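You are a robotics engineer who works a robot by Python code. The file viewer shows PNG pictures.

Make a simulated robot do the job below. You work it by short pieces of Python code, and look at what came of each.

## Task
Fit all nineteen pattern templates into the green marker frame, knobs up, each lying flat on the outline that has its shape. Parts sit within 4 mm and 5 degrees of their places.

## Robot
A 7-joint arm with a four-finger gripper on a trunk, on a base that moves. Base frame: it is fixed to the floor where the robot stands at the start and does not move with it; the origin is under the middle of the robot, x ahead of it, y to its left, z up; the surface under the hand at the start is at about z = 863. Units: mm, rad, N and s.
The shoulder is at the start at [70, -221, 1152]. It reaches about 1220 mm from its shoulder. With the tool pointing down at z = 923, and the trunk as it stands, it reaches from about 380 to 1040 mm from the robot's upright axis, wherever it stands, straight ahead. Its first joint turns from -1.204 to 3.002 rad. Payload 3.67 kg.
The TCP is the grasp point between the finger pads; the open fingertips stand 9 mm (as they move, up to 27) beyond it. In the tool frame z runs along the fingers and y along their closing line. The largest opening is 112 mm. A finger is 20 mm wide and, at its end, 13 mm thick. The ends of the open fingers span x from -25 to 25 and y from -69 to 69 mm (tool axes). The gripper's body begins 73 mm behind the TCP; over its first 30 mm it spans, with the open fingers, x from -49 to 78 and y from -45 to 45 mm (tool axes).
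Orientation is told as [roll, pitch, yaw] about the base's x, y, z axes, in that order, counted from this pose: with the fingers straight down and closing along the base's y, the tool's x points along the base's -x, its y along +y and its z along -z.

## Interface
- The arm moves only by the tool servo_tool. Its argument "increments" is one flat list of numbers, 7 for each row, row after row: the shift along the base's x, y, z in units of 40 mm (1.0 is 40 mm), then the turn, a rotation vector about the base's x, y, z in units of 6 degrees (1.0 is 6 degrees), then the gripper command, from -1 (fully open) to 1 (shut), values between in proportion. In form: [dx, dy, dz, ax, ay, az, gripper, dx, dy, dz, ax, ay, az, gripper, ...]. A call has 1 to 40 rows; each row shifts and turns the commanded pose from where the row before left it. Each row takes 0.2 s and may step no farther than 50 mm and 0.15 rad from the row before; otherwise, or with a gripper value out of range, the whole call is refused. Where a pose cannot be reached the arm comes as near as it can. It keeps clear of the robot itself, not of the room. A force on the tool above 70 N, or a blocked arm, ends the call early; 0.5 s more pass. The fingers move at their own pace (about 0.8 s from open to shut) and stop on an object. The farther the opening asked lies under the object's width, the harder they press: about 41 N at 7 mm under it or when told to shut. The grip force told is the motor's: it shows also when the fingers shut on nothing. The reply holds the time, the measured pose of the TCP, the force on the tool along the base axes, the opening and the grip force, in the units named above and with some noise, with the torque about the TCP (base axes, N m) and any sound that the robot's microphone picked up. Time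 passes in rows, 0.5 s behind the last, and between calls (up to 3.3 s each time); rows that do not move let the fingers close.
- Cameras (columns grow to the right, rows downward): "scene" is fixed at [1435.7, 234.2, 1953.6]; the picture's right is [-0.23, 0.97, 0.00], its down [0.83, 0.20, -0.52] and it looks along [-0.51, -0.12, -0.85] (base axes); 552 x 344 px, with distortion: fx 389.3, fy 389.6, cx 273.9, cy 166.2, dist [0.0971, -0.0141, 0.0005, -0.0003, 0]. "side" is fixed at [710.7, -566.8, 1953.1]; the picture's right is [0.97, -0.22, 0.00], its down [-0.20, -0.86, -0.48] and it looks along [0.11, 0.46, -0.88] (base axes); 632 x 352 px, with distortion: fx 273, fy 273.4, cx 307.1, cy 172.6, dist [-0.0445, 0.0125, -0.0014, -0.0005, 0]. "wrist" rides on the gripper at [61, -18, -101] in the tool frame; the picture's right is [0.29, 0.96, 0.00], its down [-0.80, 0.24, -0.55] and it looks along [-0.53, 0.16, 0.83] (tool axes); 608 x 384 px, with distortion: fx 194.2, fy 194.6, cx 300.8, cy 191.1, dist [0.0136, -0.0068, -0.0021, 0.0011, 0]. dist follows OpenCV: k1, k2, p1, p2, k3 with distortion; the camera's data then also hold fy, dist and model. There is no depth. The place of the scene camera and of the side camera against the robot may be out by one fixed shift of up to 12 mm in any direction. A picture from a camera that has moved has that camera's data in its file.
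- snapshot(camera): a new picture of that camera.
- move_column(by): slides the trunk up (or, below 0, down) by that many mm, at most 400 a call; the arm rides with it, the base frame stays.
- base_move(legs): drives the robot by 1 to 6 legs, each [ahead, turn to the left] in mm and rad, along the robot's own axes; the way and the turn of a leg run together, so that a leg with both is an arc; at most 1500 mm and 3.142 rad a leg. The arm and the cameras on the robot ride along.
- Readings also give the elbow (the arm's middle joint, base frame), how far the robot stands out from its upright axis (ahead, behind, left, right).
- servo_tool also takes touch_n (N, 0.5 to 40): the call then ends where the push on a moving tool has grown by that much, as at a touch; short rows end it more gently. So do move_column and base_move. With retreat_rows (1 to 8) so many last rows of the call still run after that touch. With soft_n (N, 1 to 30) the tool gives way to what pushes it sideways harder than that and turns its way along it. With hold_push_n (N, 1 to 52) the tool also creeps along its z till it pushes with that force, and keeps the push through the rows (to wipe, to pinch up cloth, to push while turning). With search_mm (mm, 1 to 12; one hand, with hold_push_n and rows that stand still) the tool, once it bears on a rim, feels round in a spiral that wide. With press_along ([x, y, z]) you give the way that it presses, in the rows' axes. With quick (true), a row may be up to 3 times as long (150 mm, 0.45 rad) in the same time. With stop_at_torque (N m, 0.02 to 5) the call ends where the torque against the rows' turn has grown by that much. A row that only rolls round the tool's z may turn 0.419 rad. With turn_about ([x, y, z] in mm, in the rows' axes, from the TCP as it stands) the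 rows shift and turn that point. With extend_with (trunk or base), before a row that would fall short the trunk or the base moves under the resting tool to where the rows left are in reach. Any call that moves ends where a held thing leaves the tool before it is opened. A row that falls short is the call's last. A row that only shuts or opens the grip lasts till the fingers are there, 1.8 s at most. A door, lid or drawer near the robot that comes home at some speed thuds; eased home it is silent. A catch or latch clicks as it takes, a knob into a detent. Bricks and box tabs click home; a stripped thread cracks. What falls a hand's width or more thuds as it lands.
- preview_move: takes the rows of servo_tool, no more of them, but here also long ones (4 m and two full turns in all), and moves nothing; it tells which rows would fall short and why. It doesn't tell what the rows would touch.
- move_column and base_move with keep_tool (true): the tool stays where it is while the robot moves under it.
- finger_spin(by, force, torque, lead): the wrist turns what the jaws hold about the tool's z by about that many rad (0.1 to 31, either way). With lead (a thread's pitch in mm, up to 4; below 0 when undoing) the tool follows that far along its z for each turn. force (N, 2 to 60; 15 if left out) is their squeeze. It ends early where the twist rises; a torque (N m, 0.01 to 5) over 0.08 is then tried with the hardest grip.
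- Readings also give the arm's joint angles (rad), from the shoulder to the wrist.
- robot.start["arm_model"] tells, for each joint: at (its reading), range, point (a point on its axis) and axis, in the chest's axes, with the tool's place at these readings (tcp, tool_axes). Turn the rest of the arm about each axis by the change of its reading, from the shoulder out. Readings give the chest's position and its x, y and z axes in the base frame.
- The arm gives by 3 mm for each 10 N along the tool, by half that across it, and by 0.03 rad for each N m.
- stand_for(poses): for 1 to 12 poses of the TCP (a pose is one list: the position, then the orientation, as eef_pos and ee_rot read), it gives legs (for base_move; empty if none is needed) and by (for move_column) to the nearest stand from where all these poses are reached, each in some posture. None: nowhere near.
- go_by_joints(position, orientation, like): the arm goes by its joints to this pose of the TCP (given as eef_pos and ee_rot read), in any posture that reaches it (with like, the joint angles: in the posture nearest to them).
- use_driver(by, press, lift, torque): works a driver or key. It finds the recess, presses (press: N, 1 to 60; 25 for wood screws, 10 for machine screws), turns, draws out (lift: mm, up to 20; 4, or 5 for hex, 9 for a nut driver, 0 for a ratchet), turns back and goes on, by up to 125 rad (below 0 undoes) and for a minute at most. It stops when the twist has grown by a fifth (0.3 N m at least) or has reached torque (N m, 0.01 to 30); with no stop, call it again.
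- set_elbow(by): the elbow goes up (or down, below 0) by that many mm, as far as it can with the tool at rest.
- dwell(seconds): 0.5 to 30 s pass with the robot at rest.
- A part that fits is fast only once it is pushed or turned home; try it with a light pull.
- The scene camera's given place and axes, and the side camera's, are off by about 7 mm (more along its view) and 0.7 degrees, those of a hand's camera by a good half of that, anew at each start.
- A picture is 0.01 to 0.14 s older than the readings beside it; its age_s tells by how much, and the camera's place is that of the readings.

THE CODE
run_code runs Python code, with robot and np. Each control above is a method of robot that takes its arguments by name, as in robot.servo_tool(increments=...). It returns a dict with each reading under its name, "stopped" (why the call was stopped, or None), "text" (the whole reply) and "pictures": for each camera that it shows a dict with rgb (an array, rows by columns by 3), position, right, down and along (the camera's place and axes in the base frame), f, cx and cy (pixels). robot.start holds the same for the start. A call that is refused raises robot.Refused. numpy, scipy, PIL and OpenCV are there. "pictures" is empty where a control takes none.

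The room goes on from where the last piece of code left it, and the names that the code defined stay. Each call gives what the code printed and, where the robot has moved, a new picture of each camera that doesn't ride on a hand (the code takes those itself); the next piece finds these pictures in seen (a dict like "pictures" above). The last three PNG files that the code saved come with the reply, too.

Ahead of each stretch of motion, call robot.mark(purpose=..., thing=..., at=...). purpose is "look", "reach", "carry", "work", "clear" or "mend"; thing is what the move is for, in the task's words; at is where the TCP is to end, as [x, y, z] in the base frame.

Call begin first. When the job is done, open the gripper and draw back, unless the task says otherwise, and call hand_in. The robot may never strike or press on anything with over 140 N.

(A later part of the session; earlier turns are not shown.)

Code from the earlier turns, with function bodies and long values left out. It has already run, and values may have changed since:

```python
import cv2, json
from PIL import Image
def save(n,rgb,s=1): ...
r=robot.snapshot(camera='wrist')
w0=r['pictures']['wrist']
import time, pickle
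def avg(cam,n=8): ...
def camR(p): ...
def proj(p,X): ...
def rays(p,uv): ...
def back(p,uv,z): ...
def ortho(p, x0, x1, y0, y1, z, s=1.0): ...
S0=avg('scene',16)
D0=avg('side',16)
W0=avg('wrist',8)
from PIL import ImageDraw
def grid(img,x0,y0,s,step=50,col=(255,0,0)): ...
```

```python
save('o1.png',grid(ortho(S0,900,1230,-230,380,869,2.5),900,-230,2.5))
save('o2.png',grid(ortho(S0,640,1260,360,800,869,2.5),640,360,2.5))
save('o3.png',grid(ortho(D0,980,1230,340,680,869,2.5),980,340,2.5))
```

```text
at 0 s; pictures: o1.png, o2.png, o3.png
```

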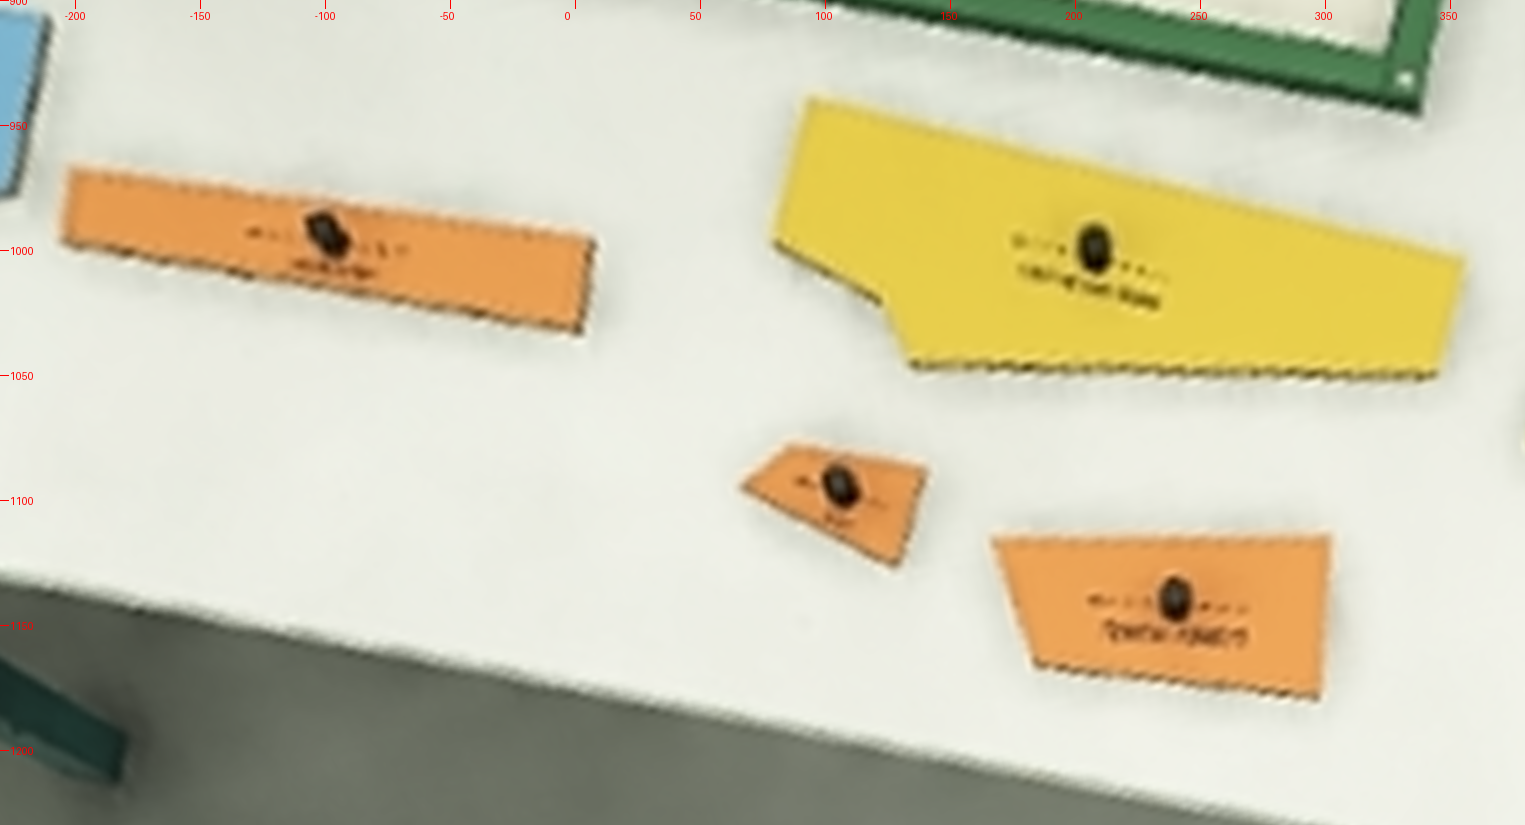

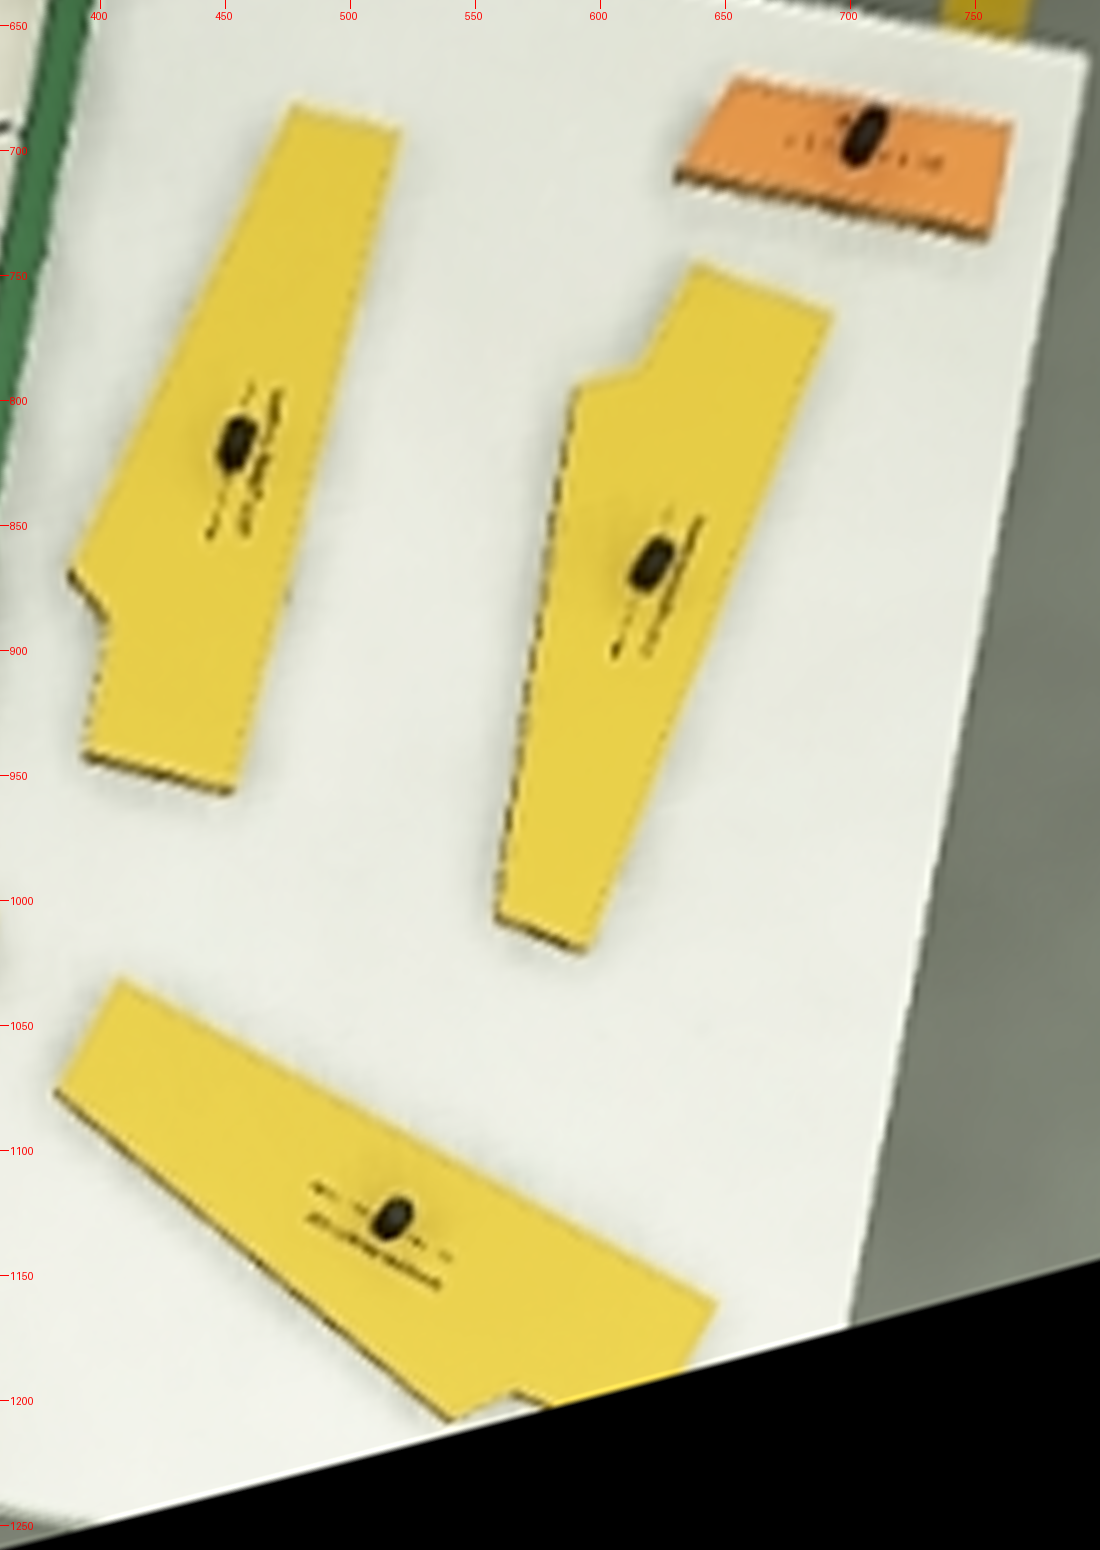

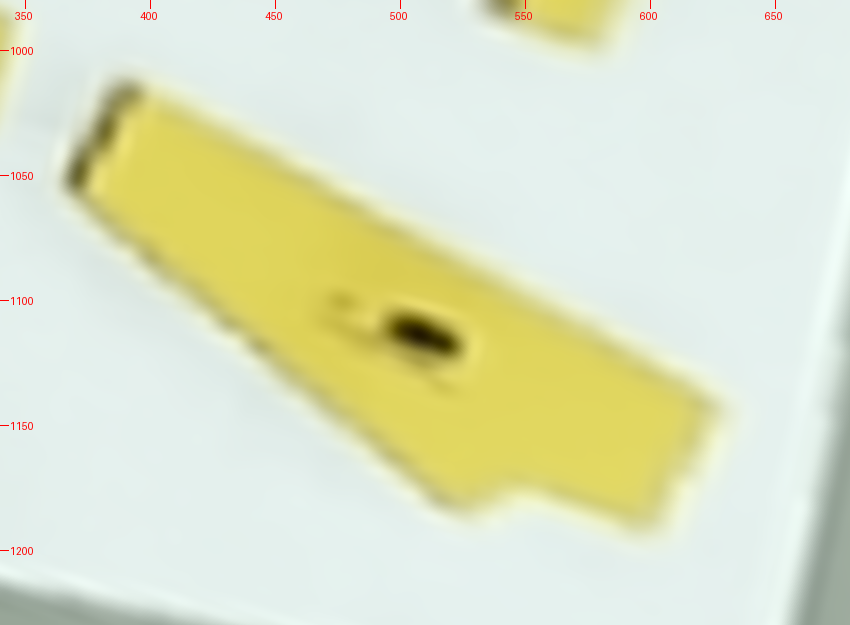

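```python
def o2w(pts,x0,y0,s=2.5): 
    pts=np.array(pts,float); return np.stack([x0+pts[...,1]/s,y0+pts[...,0]/s],-1)
P0={}
def addp(n,pts,k,x0,y0): P0[n]=dict(poly=o2w(pts,x0,y0),knob=o2w(k,x0,y0))
a=(470,-590)
addp('Bc1',[(492,178),(705,78),(800,217),(678,252),(620,333)],(640,195),*a)
addp('Os1',[(940,145),(992,120),(1002,282),(888,262)],(955,210),*a)
addp('Bq1',[(320,400),(483,447),(390,660),(267,640)],(365,530),*a)
addp('Os2',[(718,460),(868,460),(848,560),(742,520)],(798,497),*a)
addp('Bc2',[(708,645),(888,738),(833,928),(752,862),(642,866)],(763,783),*a)
addp('Om1',[(250,765),(375,732),(325,960),(232,942)],(297,845),*a)
addp('Bv1',[(450,935),(642,968),(620,1155),(515,1162),(412,1100)],(527,1050),*a)
addp('Bv2',[(742,1060),(945,1092),(912,1265),(815,1288),(713,1225)],(825,1167),*a)
addp('Os3',[(88,1082),(125,1035),(257,1022),(260,1115)],(185,1065),*a)
addp('Bq2',[(193,1232),(383,1306),(365,1405),(170,1372)],(270,1325),*a)
addp('Om2',[(550,1375),(788,1415),(737,1505),(536,1462)],(650,1437),*a)
a=(900,-230)
addp('Ol',[(71,168),(592,238),(578,328),(62,240)],(333,243),*a)
addp('Y1',[(810,96),(1465,258),(1436,372),(910,360),(884,297),(774,238)],(1095,256),*a)
addp('Os4',[(740,485),(790,443),(927,467),(897,563)],(844,493),*a)
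addp('Om3',[(992,538),(1332,537),(1319,694),(1034,660)],(1175,604),*a)
a=(640,360)
addp('Y2',[(292,102),(402,130),(234,787),(86,750),(109,617),(70,567)],(233,456),*a)
addp('Y3',[(697,262),(833,314),(588,947),(498,912),(577,386),(640,372)],(645,576),*a)
addp('Om4',[(735,76),(1014,124),(989,232),(677,170)],(858,152),*a)
addp('Y4',[(122,977),(717,1303),(648,1428),(516,1388),(452,1416),(56,1088)],(388,1225),*a)
def area(p): return 0.5*np.sum(p[:,0]*np.roll(p[:,1],-1)-p[:,1]*np.roll(p[:,0],-1))
def cent(p):
    q=np.roll(p,-1,0); c=p[:,0]*q[:,1]-p[:,1]*q[:,0]
    return ((p+q)*c[:,None]).sum(0)/(3*c.sum())
for n,d in P0.items():
    if area(d['poly'])<0: d['poly']=d['poly'][::-1].copy()
a=(490,-200)
V=dict(TL=(270,118),TR=(1462,337),BR=(1315,1088),BL=(124,860),a0=(256,190),a1=(768,303),b0=(427,230),b1=(333,453),c0=(595,268),c1=(533,368),c2=(540,480),
 d0=(205,438),d1=(730,502),e0=(392,465),e1=(415,592),f0=(185,537),f1=(700,660),g0=(358,580),g1=(377,682),g2=(314,780),h0=(595,635),h1=(512,825),
 i0=(145,745),i1=(660,860),j0=(458,815),j1=(398,910),m0=(788,215),m1=(643,958),n0=(765,338),n1=(1408,599),o0=(745,435),o1=(878,450),o2=(925,405),
 p0=(1243,530),p1=(1292,485),p2=(1430,493),q0=(715,585),q1=(1388,712),r0=(685,733),r1=(800,790),r2=(830,850),s0=(660,858),s1=(1364,830),t0=(1205,838),t1=(1225,892),t2=(1345,931))
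V={k:o2w(v,*a) for k,v in V.items()}
CELLS=dict(W='TL m0 a1 a0',A1='a0 b0 b1 d0',A2='b0 c0 c1 c2 b1',A3='c0 a1 d1 c2 c1',M1='d0 e0 e1 f0',M2='e0 d1 f1 e1',B1='f0 g0 g1 g2 i0',B2='g0 h0 h1 g2 g1',B3='h0 f1 i1 h1',E1='i0 j0 j1 BL',E2='j0 i1 m1 j1',
 L1='m0 TR p2 p1 p0 n0',G1='p0 p1 p2 n1',G2='n0 o2 o1 o0',L2='o0 o1 o2 n1 q1 q0',L3='q0 q1 s1 r2 r1 r0',G3='r0 r1 r2 s0',G4='t0 s1 t2 t1',L4='s0 t0 t1 t2 BR m1')
CELLS={k:v.split() for k,v in CELLS.items()}
for k,v in CELLS.items():
    if area(np.array([V[i] for i in v]))<0: CELLS[k]=v[::-1]
def rot2(t): return np.array([[np.cos(t),-np.sin(t)],[np.sin(t),np.cos(t)]])
def rigid(A,B,w=None):
    w=np.ones(len(A)) if w is None else w
    ca=(A*w[:,None]).sum(0)/w.sum(); cb=(B*w[:,None]).sum(0)/w.sum(); a=A-ca;b=B-cb
    t=np.arctan2((w*(a[:,0]*b[:,1]-a[:,1]*b[:,0])).sum(),(w*(a*b).sum(1)).sum())
    R=rot2(t); T=cb-R@ca
    return t,T,np.sqrt(np.mean(np.sum((A@R.T+T-B)**2,1)))
MATCH={}
for n,d in P0.items():
    res=[]
    for c,vs in CELLS.items():
        C=np.array([V[i] for i in vs])
        if len(C)!=len(d['poly']): continue
        for s in range(len(C)):
            t,T,e=rigid(np.roll(d['poly'],s,0),C); res.append((round(e,1),c,s,round(np.degrees(t),1)))
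    res.sort(); MATCH[n]=res[0]
    print(n,np.round(d['knob']),'knob-cent',np.round(d['knob']-cent(d['poly']),1),'area',round(area(d['poly'])),round(area(np.array([V[i] for i in CELLS[res[0][1]]]))),res[:3])
print(len(set(m[1] for m in MATCH.values())))
```

```text
Bc1 [ 548. -334.] knob-cent [-0.1 -2.3] area 5920 6301 [(np.float64(2.6), 'A2', 1, np.float64(42.9)), (np.float64(8.5), 'B2', 4, np.float64(-138.3)), (np.float64(13.0), 'A3', 4, np.float64(-132.9))]
Os1 [ 554. -208.] knob-cent [-0.7 -0.6] area 1844 1729 [(np.float64(2.2), 'G4', 1, np.float64(91.1)), (np.float64(2.3), 'G3', 3, np.float64(-91.1)), (np.float64(9.9), 'G2', 3, np.float64(-99.5))]
Bq1 [ 682. -444.] knob-cent [-0.2 -0.4] area 5574 5952 [(np.float64(2.2), 'A1', 0, np.float64(1.3)), (np.float64(7.7), 'B3', 2, np.float64(-179.6)), (np.float64(10.0), 'A1', 2, np.float64(-178.7))]
Os2 [ 669. -271.] knob-cent [-0.7 -0.9] area 1632 1729 [(np.float64(2.5), 'G4', 0, np.float64(1.9)), (np.float64(4.8), 'G3', 2, np.float64(179.8)), (np.float64(10.4), 'G2', 2, np.float64(170.4))]
Bc2 [ 783. -285.] knob-cent [-0.6 -1.8] area 6243 6631 [(np.float64(2.7), 'B2', 4, np.float64(-86.4)), (np.float64(7.2), 'A2', 1, np.float64(95.1)), (np.float64(11.8), 'A3', 4, np.float64(-81.7))]
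Om1 [ 808. -471.] knob-cent [-0.4 -0.5] area 3491 3760 [(np.float64(1.9), 'M1', 3, np.float64(-91.9)), (np.float64(7.6), 'B3', 2, np.float64(169.1)), (np.float64(9.8), 'E2', 3, np.float64(-96.4))]
Bv1 [ 890. -379.] knob-cent [-0.  -1.6] area 6422 6791 [(np.float64(1.8), 'A3', 4, np.float64(-90.1)), (np.float64(3.4), 'B1', 1, np.float64(88.9)), (np.float64(12.6), 'B1', 2, np.float64(163.8))]
Bv2 [ 937. -260.] knob-cent [-1.6 -0.9] area 6290 6507 [(np.float64(1.3), 'B1', 1, np.float64(87.8)), (np.float64(3.5), 'A3', 4, np.float64(-91.2)), (np.float64(12.5), 'A3', 3, np.float64(-166.1))]
Os3 [ 896. -516.] knob-cent [-0.4 -1.9] area 1730 1884 [(np.float64(1.3), 'G2', 3, np.float64(168.1)), (np.float64(2.6), 'G1', 0, np.float64(-10.9)), (np.float64(9.2), 'G4', 1, np.float64(-1.1))]
Bq2 [1000. -482.] knob-cent [-0.9 -0.9] area 3856 4242 [(np.float64(2.1), 'B3', 1, np.float64(87.5)), (np.float64(5.9), 'M1', 2, np.float64(-173.7)), (np.float64(8.8), 'B3', 3, np.float64(-92.4))]
Om2 [1045. -330.] knob-cent [-0.6 -2. ] area 3324 3737 [(np.float64(2.3), 'E2', 2, np.float64(178.8)), (np.float64(8.3), 'E2', 0, np.float64(-1.1)), (np.float64(8.8), 'M1', 2, np.float64(-176.9))]
Ol [997. -97.] knob-cent [-0.8 -1. ] area 6865 6878 [(np.float64(0.4), 'W', 0, np.float64(-2.9)), (np.float64(3.6), 'W', 2, np.float64(177.1)), (np.float64(43.8), 'M2', 0, np.float64(-0.5))]
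Y1 [1002.  208.] knob-cent [-1.4 -0.7] area 18827 19684 [(np.float64(2.2), 'L3', 0, np.float64(3.3)), (np.float64(4.0), 'L4', 2, np.float64(-176.3)), (np.float64(44.4), 'L2', 4, np.float64(-15.7))]
Os4 [1097.  108.] knob-cent [-0.2 -0.2] area 1949 1884 [(np.float64(0.9), 'G2', 3, np.float64(-176.1)), (np.float64(1.2), 'G1', 0, np.float64(4.8)), (np.float64(9.0), 'G4', 1, np.float64(14.9))]
Om3 [1142.  240.] knob-cent [-0.6 -0.5] area 6937 7132 [(np.float64(1.0), 'M2', 0, np.float64(-6.6)), (np.float64(10.8), 'E1', 0, np.float64(-11.4)), (np.float64(12.7), 'M2', 2, np.float64(173.3))]
Y2 [822. 453.] knob-cent [-0.   0.4] area 17778 18054 [(np.float64(1.1), 'L2', 3, np.float64(-86.3)), (np.float64(2.7), 'L1', 1, np.float64(93.9)), (np.float64(44.9), 'L3', 5, np.float64(-67.1))]
Y3 [870. 618.] knob-cent [-0.5  0.3] area 16919 18154 [(np.float64(2.9), 'L4', 3, np.float64(-79.3)), (np.float64(5.0), 'L3', 1, np.float64(100.3)), (np.float64(44.9), 'L2', 5, np.float64(81.7))]
Om4 [701. 703.] knob-cent [0.1 1.2] area 5140 5320 [(np.float64(1.4), 'E1', 2, np.float64(179.2)), (np.float64(8.0), 'E1', 0, np.float64(-0.7)), (np.float64(11.8), 'M2', 2, np.float64(-176.0))]
Y4 [1130.  515.] knob-cent [0.6 1. ] area 19064 19312 [(np.float64(2.2), 'L1', 0, np.float64(17.7)), (np.float64(3.4), 'L2', 2, np.float64(-162.5)), (np.float64(44.6), 'L3', 4, np.float64(-143.0))]
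17
at 0 s; pictures: none, as the robot has not moved
```

```python
lib=r'''
import numpy as np, cv2, scipy.sparse as sp, scipy.sparse.linalg as spl
from scipy.spatial.transform import Rotation as Rot
from scipy.ndimage import map_coordinates, gaussian_filter1d
def rv(v): return Rot.from_rotvec(v).as_matrix()
def Rz(t): return np.array([[np.cos(t),-np.sin(t),0],[np.sin(t),np.cos(t),0],[0,0,1.]])
TOOL0=np.diag([-1.,1,-1])
def toolR(rpy): return Rot.from_euler('xyz',rpy).as_matrix()@TOOL0
LINES=dict(a=('a0','a1'),b=('b0','b1'),c1=('c0','c1'),c2=('c1','c2'),d=('d0','d1'),e=('e0','e1'),f=('f0','f1'),g1=('g0','g1'),g2=('g1','g2'),h=('h0','h1'),i=('i0','i1'),j=('j0','j1'),
 m=('m0','m1'),n=('n0','n1'),o1=('o0','o1'),o2=('o1','o2'),p1=('p0','p1'),p2=('p1','p2'),q=('q0','q1'),r1=('r0','r1'),r2=('r1','r2'),s=('s0','s1'),t1=('t0','t1'),t2=('t1','t2'))
LN=list(LINES)+['T','B','L','R']
VL=dict(TL=('T','L'),TR=('T','R'),BR=('B','R'),BL=('B','L'),a0=('a','L'),a1=('a','m'),b0=('b','a'),b1=('b','d'),c0=('c1','a'),c1=('c1','c2'),c2=('c2','d'),d0=('d','L'),d1=('d','m'),e0=('e','d'),e1=('e','f'),
 f0=('f','L'),f1=('f','m'),g0=('g1','f'),g1=('g1','g2'),g2=('g2','i'),h0=('h','f'),h1=('h','i'),i0=('i','L'),i1=('i','m'),j0=('j','i'),j1=('j','B'),m0=('m','T'),m1=('m','B'),n0=('n','m'),n1=('n','R'),
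 o0=('o1','m'),o1=('o1','o2'),o2=('o2','n'),p0=('p1','n'),p1=('p1','p2'),p2=('p2','R'),q0=('q','m'),q1=('q','R'),r0=('r1','m'),r1=('r1','r2'),r2=('r2','s'),s0=('s','m'),s1=('s','R'),t0=('t1','s'),t1=('t1','t2'),t2=('t2','R'))
'''
exec(lib)
PC=dict(Bc1='A2',Os1='G3',Bq1='A1',Os2='G4',Bc2='B2',Om1='M1',Bv1='A3',Bv2='B1',Os3='G2',Bq2='B3',Om2='E2',Ol='W',Y1='L3',Os4='G1',Om3='M2',Y2='L2',Y3='L4',Om4='E1',Y4='L1')
PN=list(PC)
fc=np.mean([V[k] for k in('TL','TR','BR','BL')],0)
dv=(V['TR']-V['TL'])+(V['BR']-V['BL']); fth=np.arctan2(dv[1],dv[0])-np.pi/2
VF={k:rot2(-fth)@(v-fc) for k,v in V.items()}
print(fc,np.degrees(fth),[VF[k] for k in('TL','TR','BR','BL')])
# parameter store
class Par:
    def __init__(s): s.x=np.zeros(0); s.mu=np.zeros(0); s.sig=np.zeros(0); s.ix={}
    def add(s,n,val,sig,mu=None):
        val=np.atleast_1d(np.array(val,float)); k=len(val)
        if n in s.ix:
            i=s.ix[n]; s.x[i]=val; s.mu[i]=val if mu is None else mu; s.sig[i]=sig; return
        s.ix[n]=np.arange(len(s.x),len(s.x)+k)
        s.x=np.r_[s.x,val]; s.mu=np.r_[s.mu,val if mu is None else np.broadcast_to(mu,(k,))]; s.sig=np.r_[s.sig,np.broadcast_to(np.array(sig,float),(k,))]
    def __getitem__(s,n):
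        v=s.x[s.ix[n]]; return v[0] if len(v)==1 else v
    def __setitem__(s,n,v): s.x[s.ix[n]]=v
PR=Par()
PR.add('z0',863,1.5); PR.add('zs',0.6,0.7); PR.add('th',6,1.5); PR.add('hr',12,4); PR.add('wr',16,4)
PR.add('hu',150,10); PR.add('hv',242,10); PR.add('g',1.0,1); PR.add('eb',0,1.5)
PR.add('fp',[fc[0],fc[1],fth],[50,50,.1]); PR.add('tilt',[0,0],0.0005)
LMID={}
for l,(a_,b_) in LINES.items():
    d=VF[b_]-VF[a_]; LMID[l]=(VF[a_]+VF[b_])/2
    PR.add('l_'+l,[np.arctan2(d[1],d[0])+np.pi/2,0],[0.2,5])
PR.add('he',np.zeros(6),[4,4,4,.007,.007,.007])
PR.add('c_scene',np.zeros(6),[10,10,12,.012,.012,.012]); PR.add('c_side',np.zeros(6),[10,10,12,.012,.012,.012])
PR.add('bias',np.zeros(9),0.3)   # camera(3) x kind(3), px outward
LI={l:i for i,l in enumerate(LN)}
def lines_of(P):
    L=np.zeros((len(LN),3))
    for i,l in enumerate(LINES):
        a_,o=P['l_'+l]; n=np.array([np.cos(a_),np.sin(a_)]); L[i]=[n[0],n[1],n@LMID[l]+o]
    hu=P['hu']-P['eb']; hv=P['hv']-P['eb']
    L[-4:]=[[-1,0,hu],[1,0,hu],[0,-1,hv],[0,1,hv]]
    return L
def isect(La,Lb):
    det=La[...,0]*Lb[...,1]-La[...,1]*Lb[...,0]
    return np.stack([(La[...,2]*Lb[...,1]-La[...,1]*Lb[...,2])/det,(La[...,0]*Lb[...,2]-La[...,2]*Lb[...,0])/det],-1)
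L0=lines_of(PR)
PE={}  # piece -> (line idx, sign outward)
C0={}
for n,c in PC.items():
    vs=CELLS[c]; li=[];sg=[]
    for a_,b_ in zip(vs,vs[1:]+vs[:1]):
        l=set(VL[a_])&set(VL[b_]); assert len(l)==1,(c,a_,b_,l); l=LI[l.pop()]
        d=VF[b_]-VF[a_]; out=np.array([d[1],-d[0]]); li.append(l); sg.append(np.sign(out@L0[l,:2]))
    PE[n]=(np.array(li),np.array(sg)); C0[n]=cent(np.array([VF[k] for k in vs]))
def piece_poly(P,n,L=None,g=None):
    L=lines_of(P) if L is None else L
    li,sg=PE[n]; E=L[li]*sg[:,None]; E[:,2]-=P['g'] if g is None else g
    return isect(np.roll(E,1,0),E)-C0[n]
for n in PN:
    best=min([(rigid(piece_poly(PR,n),np.roll(P0[n]['poly'],s,0))) for s in range(len(P0[n]['poly']))],key=lambda r:r[2])
    PR.add('b_%s_0'%n,[best[1][0],best[1][1],best[0]],[30,30,.3]); print(n,np.round(PR['b_%s_0'%n],2),round(best[2],2))
# hand-eye nominal
Rt=toolR(robot.start['ee_rot']); print(Rt.T@(W0['position']-robot.start['eef_pos']), camR(W0)@Rt)
r=robot.snapshot(camera='wrist'); print(r.keys(), r['text'])
import os; print(os.listdir('.')[:30], os.cpu_count())
```

```text
[730.3 117.1] -10.6240102721826 [array([-151.23956005, -241.11618667]), array([-153.04557742,  243.66081185]), array([153.04557742, 241.25146887]), array([ 151.23956005, -243.79609405])]
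Bc1 [ 548.98 -333.15   -0.94] 1.94
Os1 [ 555.09 -207.39    1.41] 1.32
Bq1 [ 6.8229e+02 -4.4364e+02 -2.2000e-01] 1.41
Os2 [ 6.6985e+02 -2.6956e+02 -2.1000e-01] 2.2
Bc2 [ 783.79 -282.35    1.32] 2.26
Om1 [ 809.2  -470.48    1.41] 1.24
Bv1 [ 890.36 -377.26    1.39] 0.88
Bv2 [ 937.67 -258.76   -1.72] 1.54
Os3 [ 896.17 -514.43   -3.13] 1.14
Bq2 [1000.63 -480.9    -1.72] 1.25
Om2 [1044.7  -327.84    2.97] 0.68
Ol [ 9.9731e+02 -9.5920e+01 -1.4000e-01] 1.67
Y1 [ 1.00351e+03  2.08250e+02 -2.40000e-01] 1.06
Os4 [ 1.0975e+03  1.0828e+02 -2.8000e-01] 1.12
Om3 [ 1.14266e+03  2.40350e+02 -6.00000e-02] 0.68
Y2 [822.24 452.64   1.32] 0.88
Y3 [871.28 619.3    1.2 ] 1.17
Om4 [700.61 703.41   2.97] 2.44
Y4 [ 1.12952e+03  5.17160e+02 -4.90000e-01] 2.2
[  63.00156853  -18.60152778 -101.51849845] [[ 0.28756559  0.95775896 -0.00194854]
 [-0.79695384  0.23815475 -0.55510981]
 [-0.53119734  0.16118338  0.83177479]]
dict_keys(['stopped', 'text', 'taken', 'pictures']) taken
['o3.png', 'now.json', '.link', '.new', '.mark', 'scene.png', 'w.png', '.shown', 'o1.png', 'printed.txt', 'o2.png', 'pics', 'side.png'] 2
at 0 s; pictures: none, as the robot has not moved
```

```python
lib2=r'''
KR=7.0; KH=25.0
VIEWS=[]
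STATE={n:'b_%s_0'%n for n in PN}
CAMI=dict(scene=0,side=1,wrist=2)
def cam_of(P,v):
    "returns camera centre, R (rows: right, down, along), tool pos, tool R"
    if v['cam']!='wrist':
        c=P['c_'+v['cam']]; return v['C']+c[:3], v['R']@rv(c[3:]).T, None, None
    c=P['v_%d'%v['id']]; he=P['he']
    Rt=rv(c[3:])@v['Rt']; t=v['t']+c[:3]
    return t+Rt@(HE_T+he[:3]), HE_R@rv(he[3:]).T@Rt.T, t, Rt
def camp(P,v):
    C,R,_,_=cam_of(P,v); p=dict(v['p']); p['position']=C; p['right'],p['down'],p['along']=R; return p
def tableR(P):
    t=P['tilt']; return rv([t[0],t[1],0])
TO=np.array([800.,100,0])
def planar(P,x,y,th,dz):
    Rb=tableR(P); return Rb@Rz(th), TO+np.array([0,0,P['z0']])+Rb@(np.array([x,y,dz])-TO)
def body_T(P,v,b,t=None,Rt=None):
    "origin of a piece is on its top face"
    if b=='F': f=P['fp']; return planar(P,f[0],f[1],f[2],0)
    q=P[b]
    if b[0]=='b': return planar(P,q[0],q[1],q[2],P['th'])
    if b[0]=='p':
        f=P['fp']; xy=f[:2]+rot2(f[2])@(C0[b.split('_')[1]]+q[:2]); return planar(P,xy[0],xy[1],f[2]+q[2],P['th']+P['zs'])
    if t is None: _,_,t,Rt=cam_of(P,v)
    return Rt@TOOL0@rv([q[4],q[5],0])@Rz(q[3]), t+Rt@q[:3]
FSEG=[(l,a_,b_) for l,(a_,b_) in LINES.items()]
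def geom(P):
    "edge tables: body-local end points"
    L=lines_of(P); G={}
    E=[]
    for l,a_,b_ in FSEG:
        E.append([np.r_[isect(L[LI[VL[k][0]]],L[LI[VL[k][1]]]),P['zs']] for k in (a_,b_)])
    hu,hv,wr,hr=P['hu'],P['hv'],P['wr'],P['hr']
    def rect(a,b,z):
        c=np.array([[-a,-b,z],[a,-b,z],[a,b,z],[-a,b,z]]); return [[c[i],c[(i+1)%4]] for i in range(4)]
    E+=rect(hu,hv,hr)+rect(hu+wr,hv+wr,hr)+rect(hu,hv,P['zs'])+rect(hu+wr,hv+wr,0)
    G['F']=np.array(E)
    for n in PN:
        p=piece_poly(P,n,L); q=np.roll(p,-1,0); k=len(p)
        top=np.stack([np.c_[p,np.zeros(k)],np.c_[q,np.zeros(k)]],1); bot=top.copy(); bot[...,2]=-P['th']
        G[n]=np.concatenate([top,bot])
    return G
NL=len(FSEG)
def inpoly(pts,poly):
    x,y=pts[:,0][:,None],pts[:,1][:,None]; a=poly; b=np.roll(poly,-1,0)
    with np.errstate(all='ignore'):
        c=((a[:,1]>y)!=(b[:,1]>y))&(x<(b[:,0]-a[:,0])*(y-a[:,1])/(b[:,1]-a[:,1])+a[:,0])
    return c.sum(1)%2==1
def occluded(P,v,G,X,skip=None,Ts=None):
    C=Ts['C']; occ=np.zeros(len(X),bool)
    for n in PN+['F']:
        if n not in Ts: continue
        R,T=Ts[n]; c=(C-T)@R; x=(X-T)@R; d=c-x
        if n=='F':
            if skip=='Frail': continue
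            for z in (P['hr'],P['hr']/2):
                s=(z-x[:,2])/d[:,2]; y=x+d*s[:,None]
                ins=(abs(y[:,0])<P['hu'])&(abs(y[:,1])<P['hv']); out=(abs(y[:,0])>P['hu']+P['wr'])|(abs(y[:,1])>P['hv']+P['wr'])
                occ|=(s>1e-4)&~ins&~out
            continue
        if np.min(np.hypot(x[:,0],x[:,1]))>330: continue
        k=cent(G[n][:len(G[n])//2,0,:2])
        for z in (0,6,12,18,KH):
            s=(z-x[:,2])/d[:,2]; y=x+d*s[:,None]
            occ|=(s>-1e-2)&(np.hypot(y[:,0]-k[0],y[:,1]-k[1])<KR+2.5)
        if n==skip: continue
        poly=G[n][:len(G[n])//2,0,:2]
        for z in (0,-P['th']/2,-P['th']):
            s=(z-x[:,2])/d[:,2]; y=x+d*s[:,None]
            occ|=(s*np.linalg.norm(d,axis=1)>0.7)&inpoly(y[:,:2],poly)
    return occ
def grip_mask(v):
    if v.get('mask') is not None: return v['mask']
    im=v['p']['rgb']; H,W=im.shape[:2]
    return np.zeros((H,W),bool)
def measure(P,v,w=3.0,G=None,only=None,bottom=True):
    G=geom(P) if G is None else G
    p=camp(P,v); im=v['p']['rgb'].astype(np.float32); H,W=im.shape[:2]
    C,R,t,Rt=cam_of(P,v); mask=grip_mask(v)
    Ts={n:body_T(P,v,b,t,Rt) for n,b in v['state'].items() if b}; Ts['F']=body_T(P,v,'F'); Ts['C']=C
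    ss=np.arange(-w-2.5,w+2.51,0.25); out=[]; pts=[]
    K=np.array([[p['f'],0,p['cx']],[0,p['fy'],p['cy']],[0,0,1]])
    for n in ['F']+PN:
        if n not in Ts or (only and n not in only): continue
        Rb,Tb=Ts[n]; E=G[n]@Rb.T+Tb; ne=len(E)
        for e in range(ne):
            A,B=E[e]; d=B-A; Ln=np.linalg.norm(d); d=d/Ln; o=np.cross(d,Rb[:,2])  # outward for ccw
            if n=='F':
                kind='line' if e<NL else ['rin','rout','rinb','routb'][(e-NL)//4]
                if kind in('rin','rinb'): o=-o
            else: kind='top' if e<ne//2 else 'bot'
            if kind in('bot','rinb','routb') and not bottom: continue
            s=np.linspace(0,Ln,400); X=A+s[:,None]*d; cz=(X-C)@R.T
            ok=(cz[:,2]>20)&(cz[:,0]**2+cz[:,1]**2<4.2*cz[:,2]**2)
            if ok.sum()<5: continue
            X=X[ok]; uv=proj(p,X); arc=np.r_[0,np.cumsum(np.linalg.norm(np.diff(uv,axis=0),axis=1))]
            if arc[-1]<8: continue
            aa=np.arange(3,arc[-1]-3,1.0 if v['cam']!='wrist' else 1.5); X=np.stack([np.interp(aa,arc,X[:,i]) for i in range(3)],1)
            uv=proj(p,X); tg=proj(p,X+d*0.1)-uv; tg/=np.linalg.norm(tg,axis=1)[:,None]
            nn=np.stack([tg[:,1],-tg[:,0]],1); do=proj(p,X+o*0.1)-uv; sc=(do*nn).sum(1)*10; nn*=np.sign(sc)[:,None]; sc=abs(sc) # px per mm
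            facing=((C-X)@o)>0
            hgt=P['hr'] if n=='F' else P['th']
            sidew=abs(((proj(p,X+Rb[:,2]*(hgt if kind in('bot','rinb','routb') else -hgt))-uv)*nn).sum(1))*facing
            ok=(uv[:,0]>w+4)&(uv[:,0]<W-w-5)&(uv[:,1]>w+4)&(uv[:,1]<H-w-5)&(sc>0.12)
            if kind in('bot','rinb','routb'): ok&=sidew>max(2.5,w*0.8)
            if kind in('top','rin','rout') and v['cam']=='wrist' and w<2.6: ok&=~((sidew>0.25)&(sidew<1.2))
            if ok.sum()<4: continue
            X,uv,nn,sc,sidew=X[ok],uv[ok],nn[ok],sc[ok],sidew[ok]
            ok=np.ones(len(X),bool)
            for q in(-w-1,0,w+1):
                u=np.rint(uv+nn*q).astype(int); ok&=~mask[u[:,1],u[:,0]]
            if ok.sum()<4: continue
            X,uv,nn,sc,sidew=X[ok],uv[ok],nn[ok],sc[ok],sidew[ok]
            mg=(min(w,2)+1.2)/sc
            skip=n if n!='F' else (None if kind=='line' else 'Frail')
            if kind=='line': offs=(-1,0,1)
            elif kind in('top','rin','rout'): offs=(-1,0,0.3)
            else: offs=(0,1)
            XX=np.concatenate([X+o*(mg*q)[:,None] for q in offs])
            ok=~occluded(P,v,G,XX,skip,Ts).reshape(len(offs),-1).any(0)
            if n=='F' and kind in('rin','rout') and (e-NL)%4==3:
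                yl=((X-Tb)@Rb)[:,1]; ok&=abs(yl)>160
            if kind=='bot' and v['state'][n][0]!='b': continue
            if ok.sum()<4: continue
            X,uv,nn,sc,sidew=X[ok],uv[ok],nn[ok],sc[ok],sidew[ok]
            pp=uv[:,None,:]+nn[:,None,:]*ss[None,:,None]
            I=cv2.remap(im,pp[...,0].astype(np.float32),pp[...,1].astype(np.float32),cv2.INTER_CUBIC,borderMode=cv2.BORDER_REPLICATE)
            I=gaussian_filter1d(I,1.0,axis=0,mode='nearest') if len(I)>3 and False else I
            Y=I@np.array([.3,.5,.2]); win=abs(ss)<=w
            if kind=='line':
                Ys=gaussian_filter1d(Y,2,axis=1); bg=np.minimum(np.roll(Ys,7,1),np.roll(Ys,-7,1)); sg=bg-Ys; thr=10
            elif kind in('top','rin','rout'):
                cin=np.median(I[:,ss<=-w+0.01-0.5][:,-6:].reshape(-1,3),0) if w>2.6 else np.median(I[:,(ss<=-1.75)&(ss>=-3)].reshape(-1,3),0)
                D=np.linalg.norm(I-cin,axis=2); D=np.minimum(D,np.percentile(D[:,ss>0].max(1),30)*1.0+30)
                sg=np.gradient(gaussian_filter1d(D,1.5,axis=1),axis=1)*4; thr=12
                # first strong rise only
                lim=0.75*np.maximum(D[:,abs(ss)<=w+1].max(1),1)
                col=cin/np.maximum(cin.sum(),1)
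                if n=='F': good=col[1]>0.37
                elif n[0]=='B': good=col[2]>col[0]*1.1
                else: good=col[0]>col[2]*1.5
                if not good: continue
            else:
                sg=np.gradient(gaussian_filter1d(Y,1.5,axis=1),axis=1)*4; thr=25
            sw=np.where(win[None,:],sg,-1e9)
            if kind in('top','rin','rout'):
                mx=sw.max(1)[:,None]; pk=(sw>=np.roll(sw,1,1))&(sw>=np.roll(sw,-1,1))&(sw>0.45*mx); j=np.argmax(pk,1)
            else: j=np.argmax(sw,1)
            j=np.clip(j,2,len(ss)-3); ii=np.arange(len(j)); y0,y1,y2=sg[ii,j-2],sg[ii,j],sg[ii,j+2]
            ok=(y1>thr)&(abs(ss[j])<w-0.1)&(y1>=y0)&(y1>=y2)
            with np.errstate(all='ignore'): off=ss[j]+0.5*0.5*(y0-y2)/(y0-2*y1+y2)
            ok&=np.isfinite(off)
            if ok.sum()<4: continue
            m=(uv+nn*off[:,None])[ok]; Xk=X[ok]; off=off[ok]; sw_=sidew[ok]; nk=nn[ok]
            un=cv2.undistortPointsIter(m.reshape(-1,1,2),K,np.array(p['dist'],float),None,None,(3,30,1e-9)).reshape(-1,2)*p['f']
            c=un.mean(0); ax=(un[-1]-un[0]); ax/=np.linalg.norm(ax); nx=np.array([ax[1],-ax[0]]); 
            if nx@nk.mean(0)<0: nx=-nx
            a=(un-c)@ax; b=(un-c)@nx
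            wt=(abs(off-np.median(off))<max(1.0,w/2)).astype(float)+1e-3
            for it in range(8):
                M=np.stack([np.ones_like(a),a],1); co=np.linalg.lstsq(M*wt[:,None]**.5,b*wt**.5,rcond=None)[0]
                r=b-M@co; sd=max(1.48*np.median(abs(r)),0.08); wt=np.where(abs(r)<3.5*sd,(1-(r/(3.5*sd))**2)**2,0)+1e-6
            good=wt>0.2
            if good.sum()<4 or sd>0.7: continue
            am=a[good].mean(); asd=a[good].std(); N=good.sum()
            if asd<1.5: continue
            sig=np.sqrt(sd**2*2/(N/2)+(0.10 if kind in('line',) else 0.16)**2)
            if kind in('top','rin','rout') and 0.15<np.median(sw_)<1.5: sig=np.hypot(sig,0.25)
            kk=0 if kind=='line' else (1 if (kind in('top','rin','rout') and np.median(sw_)<0.7) else (2 if kind in('top','rin','rout') else 0))
            for q in(am-asd,am+asd):
                pt=c+ax*q+nx*(co[0]+co[1]*q)
                out.append((n,e,pt[0]/p['f'],pt[1]/p['f'],sig,nx[0],nx[1],kk,kind))
            pts.append(m[good])
    v['obs']=out; v['pts']=np.concatenate(pts) if pts else np.zeros((0,2)); prep(v); return len(out)
def prep(v):
    o=v['obs']; v['names']=list(dict.fromkeys(x[0] for x in o))
    v['ei']={n:np.array([x[1] for x in o if x[0]==n]) for n in v['names']}
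    v['d']=np.array([[x[2],x[3],1] for x in o]).reshape(-1,3); v['sg']=np.array([x[4] for x in o]); v['nx']=np.array([x[5:7] for x in o]).reshape(-1,2); v['kk']=np.array([x[7] for x in o],int)
def resid(P,v,G):
    if not v['obs']: return np.zeros(0)
    C,R,t,Rt=cam_of(P,v); Es=[]
    for n in v['names']:
        Rb,Tb=body_T(P,v,'F' if n=='F' else v['state'][n],t,Rt)
        Es.append(G[n][v['ei'][n]]@(R@Rb).T+R@(Tb-C))
    E=np.concatenate(Es); N=np.cross(E[:,0],E[:,1]); N/=np.hypot(N[:,0],N[:,1])[:,None]; N*=np.sign((N[:,:2]*v['nx']).sum(1))[:,None]
    r=(N*v['d']).sum(1)*v['p']['f']
    r=r-np.where(v['kk']>0,P['bias'][CAMI[v['cam']]*3+v['kk']],0)
    return r/v['sg']
GEOP=['zs','th','hr','wr','hu','hv','g','eb']+['l_'+l for l in LINES]
def solve(P,views,free=None,iters=3,c=2.0,verbose=False):
    used=set(GEOP+['z0','fp','tilt','bias'])
    for v in views:
        used|={'he','v_%d'%v['id']} if v['cam']=='wrist' else {'c_'+v['cam']}
        used|={v['state'][n] for n in v['names'] if n!='F'}
    names=[n for n in P.ix if n in used and (free is None or free(n))]
    idx=np.concatenate([P.ix[n] for n in names]); col={i:k for k,i in enumerate(idx)}
    for it in range(iters):
        G=geom(P); r0=[resid(P,v,G) for v in views]; ofs=np.r_[0,np.cumsum([len(r) for r in r0])]
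        J=np.zeros((ofs[-1],len(idx)))
        def pert(ii,G2=False):
            old=P.x[ii].copy(); h=1e-5; P.x[ii]+=h; Gx=geom(P) if G2 else G
            res=[(resid(P,v,Gx)-r)/h for v,r in zip(views,r0)]; P.x[ii]=old; return res
        bodies=[n for n in names if n[:2] in('b_','p_','h_')]; vp=[n for n in names if n[:2]=='v_']
        for n in names:
            if n in bodies or n in vp: continue
            for i in P.ix[n]:
                J[:,col[i]]=np.concatenate(pert([i],n in GEOP))
        for k in range(6):
            ii=[P.ix[n][k] for n in vp]
            if ii:
                res=pert(ii)
                for v,rr,a in zip(views,res,ofs):
                    n='v_%d'%v['id']
                    if n in vp: J[a:a+len(rr),col[P.ix[n][k]]]=rr
            ii=[P.ix[n][k] for n in bodies if len(P.ix[n])>k]
            if ii:
                res=pert(ii)
                for v,rr,a in zip(views,res,ofs):
                    for n in v['names']:
                        m=len(v['ei'][n]); b=v['state'].get(n)
                        if b in bodies and len(P.ix[b])>k: J[a:a+m,col[P.ix[b][k]]]=rr[:m]
                        a+=m; rr=rr[m:]
        r=np.concatenate(r0); W0_=1/P.sig[idx]**2; dx=np.zeros(len(idx)); Js=sp.csr_matrix(J)
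        for k in range(8):
            rr=r+Js@dx; cc=c*(max(1,np.median(abs(rr))*1.5) if len(rr) else 1); w=1/(1+(rr/cc)**2)
            if k==0: w=1/(1+(rr/(cc*2))**2)
            Hh=(Js.T@sp.diags(w)@Js).toarray()+np.diag(W0_); g=Js.T@(w*r)+W0_*(P.x[idx]-P.mu[idx])
            dx=-np.linalg.solve(Hh,g)
        P.x[idx]+=dx
        if verbose: print('it',it,'med',np.round(np.median(abs(r)),2),'->',np.round(np.median(abs(r+Js@dx)),2),len(r))
    cov=np.linalg.inv(Hh); P.sd={n:np.sqrt(np.diag(cov))[[col[i] for i in P.ix[n]]] for n in names}; P.cov=cov; P.col=col
    return np.median(abs(r+Js@dx))
def overlay(P,v,s=2,crop=None,pts=True):
    G=geom(P); p=camp(P,v); im=cv2.resize(np.clip(v['p']['rgb'],0,255).astype(np.uint8),None,fx=s,fy=s,interpolation=cv2.INTER_CUBIC)
    C,R,t,Rt=cam_of(P,v)
    def dr(X,colr):
        cz=(X-C)@R.T; ok=(cz[:,2]>20)&(cz[:,0]**2+cz[:,1]**2<4.2*cz[:,2]**2)
        if ok.sum()<2: return
        uv=(proj(p,X[ok])+.5)*s-.5; cv2.polylines(im,[np.rint(uv*16).astype(np.int32)],False,colr,1,cv2.LINE_AA,4)
    for n in ['F']+PN:
        if n!='F' and not v['state'].get(n): continue
        Rb,Tb=body_T(P,v,'F' if n=='F' else v['state'][n],t,Rt); E=G[n]@Rb.T+Tb
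        for A,B in (E[:NL+8] if n=='F' else E[:len(E)//2]): dr(A+np.linspace(0,1,30)[:,None]*(B-A),(255,0,255) if n=='F' else (255,0,0))
        if n!='F':
            k=cent(G[n][:len(E)//2,0,:2]); a=np.linspace(0,6.283,24)
            for z in(0,KH): dr(np.c_[k[0]+KR*np.cos(a),k[1]+KR*np.sin(a),np.full(24,z)]@Rb.T+Tb,(0,255,255))
    if pts:
        for u in v.get('pts',[]):
            x,y=np.rint((u+.5)*s-.5).astype(int); im[y,x]=(0,255,0)
    if crop: im=im[crop[1]*s:crop[3]*s,crop[0]*s:crop[2]*s]
    return im
def add_view(cam,p,rd=None,mask=None,vs=(0.5,0.002)):
    v=dict(id=len(VIEWS),cam=cam,p=p,state=dict(STATE),mask=mask,obs=[],names=[])
    if cam=='wrist':
        v['Rt']=camR(p).T@HE_R; v['t']=p['position']-v['Rt']@HE_T; v['rd']=rd
        PR.add('v_%d'%v['id'],np.zeros(6),[vs[0]]*3+[vs[1]]*3)
    else: v['C']=np.array(p['position'],float); v['R']=camR(p)
    VIEWS.append(v); return v
'''
Rt=toolR(robot.start['ee_rot']); HE_T=Rt.T@(W0['position']-robot.start['eef_pos']); HE_R=camR(W0)@Rt
exec(lib2)
def wmask(p,dil=4):
    im=cv2.GaussianBlur(p['rgb'].astype(np.float32),(0,0),1.0)
    dark=(im.max(2)<105)&(im[...,0]<95)
    dark=cv2.morphologyEx(dark.astype(np.uint8),cv2.MORPH_OPEN,np.ones((9,9),np.uint8))
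    n,lab=cv2.connectedComponents(dark); m=lab==lab[370,300]
    m=cv2.morphologyEx(m.astype(np.uint8),cv2.MORPH_CLOSE,np.ones((9,9),np.uint8))
    from scipy.ndimage import binary_fill_holes
    m=binary_fill_holes(m)
    return cv2.dilate(m.astype(np.uint8),np.ones((2*dil+1,2*dil+1),np.uint8))>0
vS=add_view('scene',S0)
mk=np.zeros(D0['rgb'].shape[:2],np.uint8); cv2.fillPoly(mk,[np.array([(0,110),(245,125),(258,140),(266,160),(265,205),(240,205),(215,182),(0,175)])],1)
vD=add_view('side',D0,mask=mk>0); vW=add_view('wrist',W0,robot.start,wmask(W0))
t0=time.time()
for w in(2.5,2,1.5):
    print(measure(PR,vS,w,bottom=False), solve(PR,[vS],free=lambda n:n not in('c_scene','z0','zs','th','tilt','bias'),iters=2),time.time()-t0)
print({k:np.round(PR[k],2) for k in GEOP[:8]})
save('o1.png',overlay(PR,vS,4,(50,60,510,344)))
x=np.clip(W0['rgb'],0,255).astype(np.uint8).copy(); x[vW['mask'],2]=200; save('o2.png',x,1.5)
```

```text
184 0.2991748241453591 1.5230765342712402
194 0.29866540113335294 2.7717528343200684
192 0.3097478694683409 4.1499104499816895
{'zs': np.float64(0.6), 'th': np.float64(6.0), 'hr': np.float64(7.82), 'wr': np.float64(17.12), 'hu': np.float64(150.9), 'hv': np.float64(242.35), 'g': np.float64(0.57), 'eb': np.float64(-0.55)}
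at 0 s; pictures: o1.png, o2.png
```

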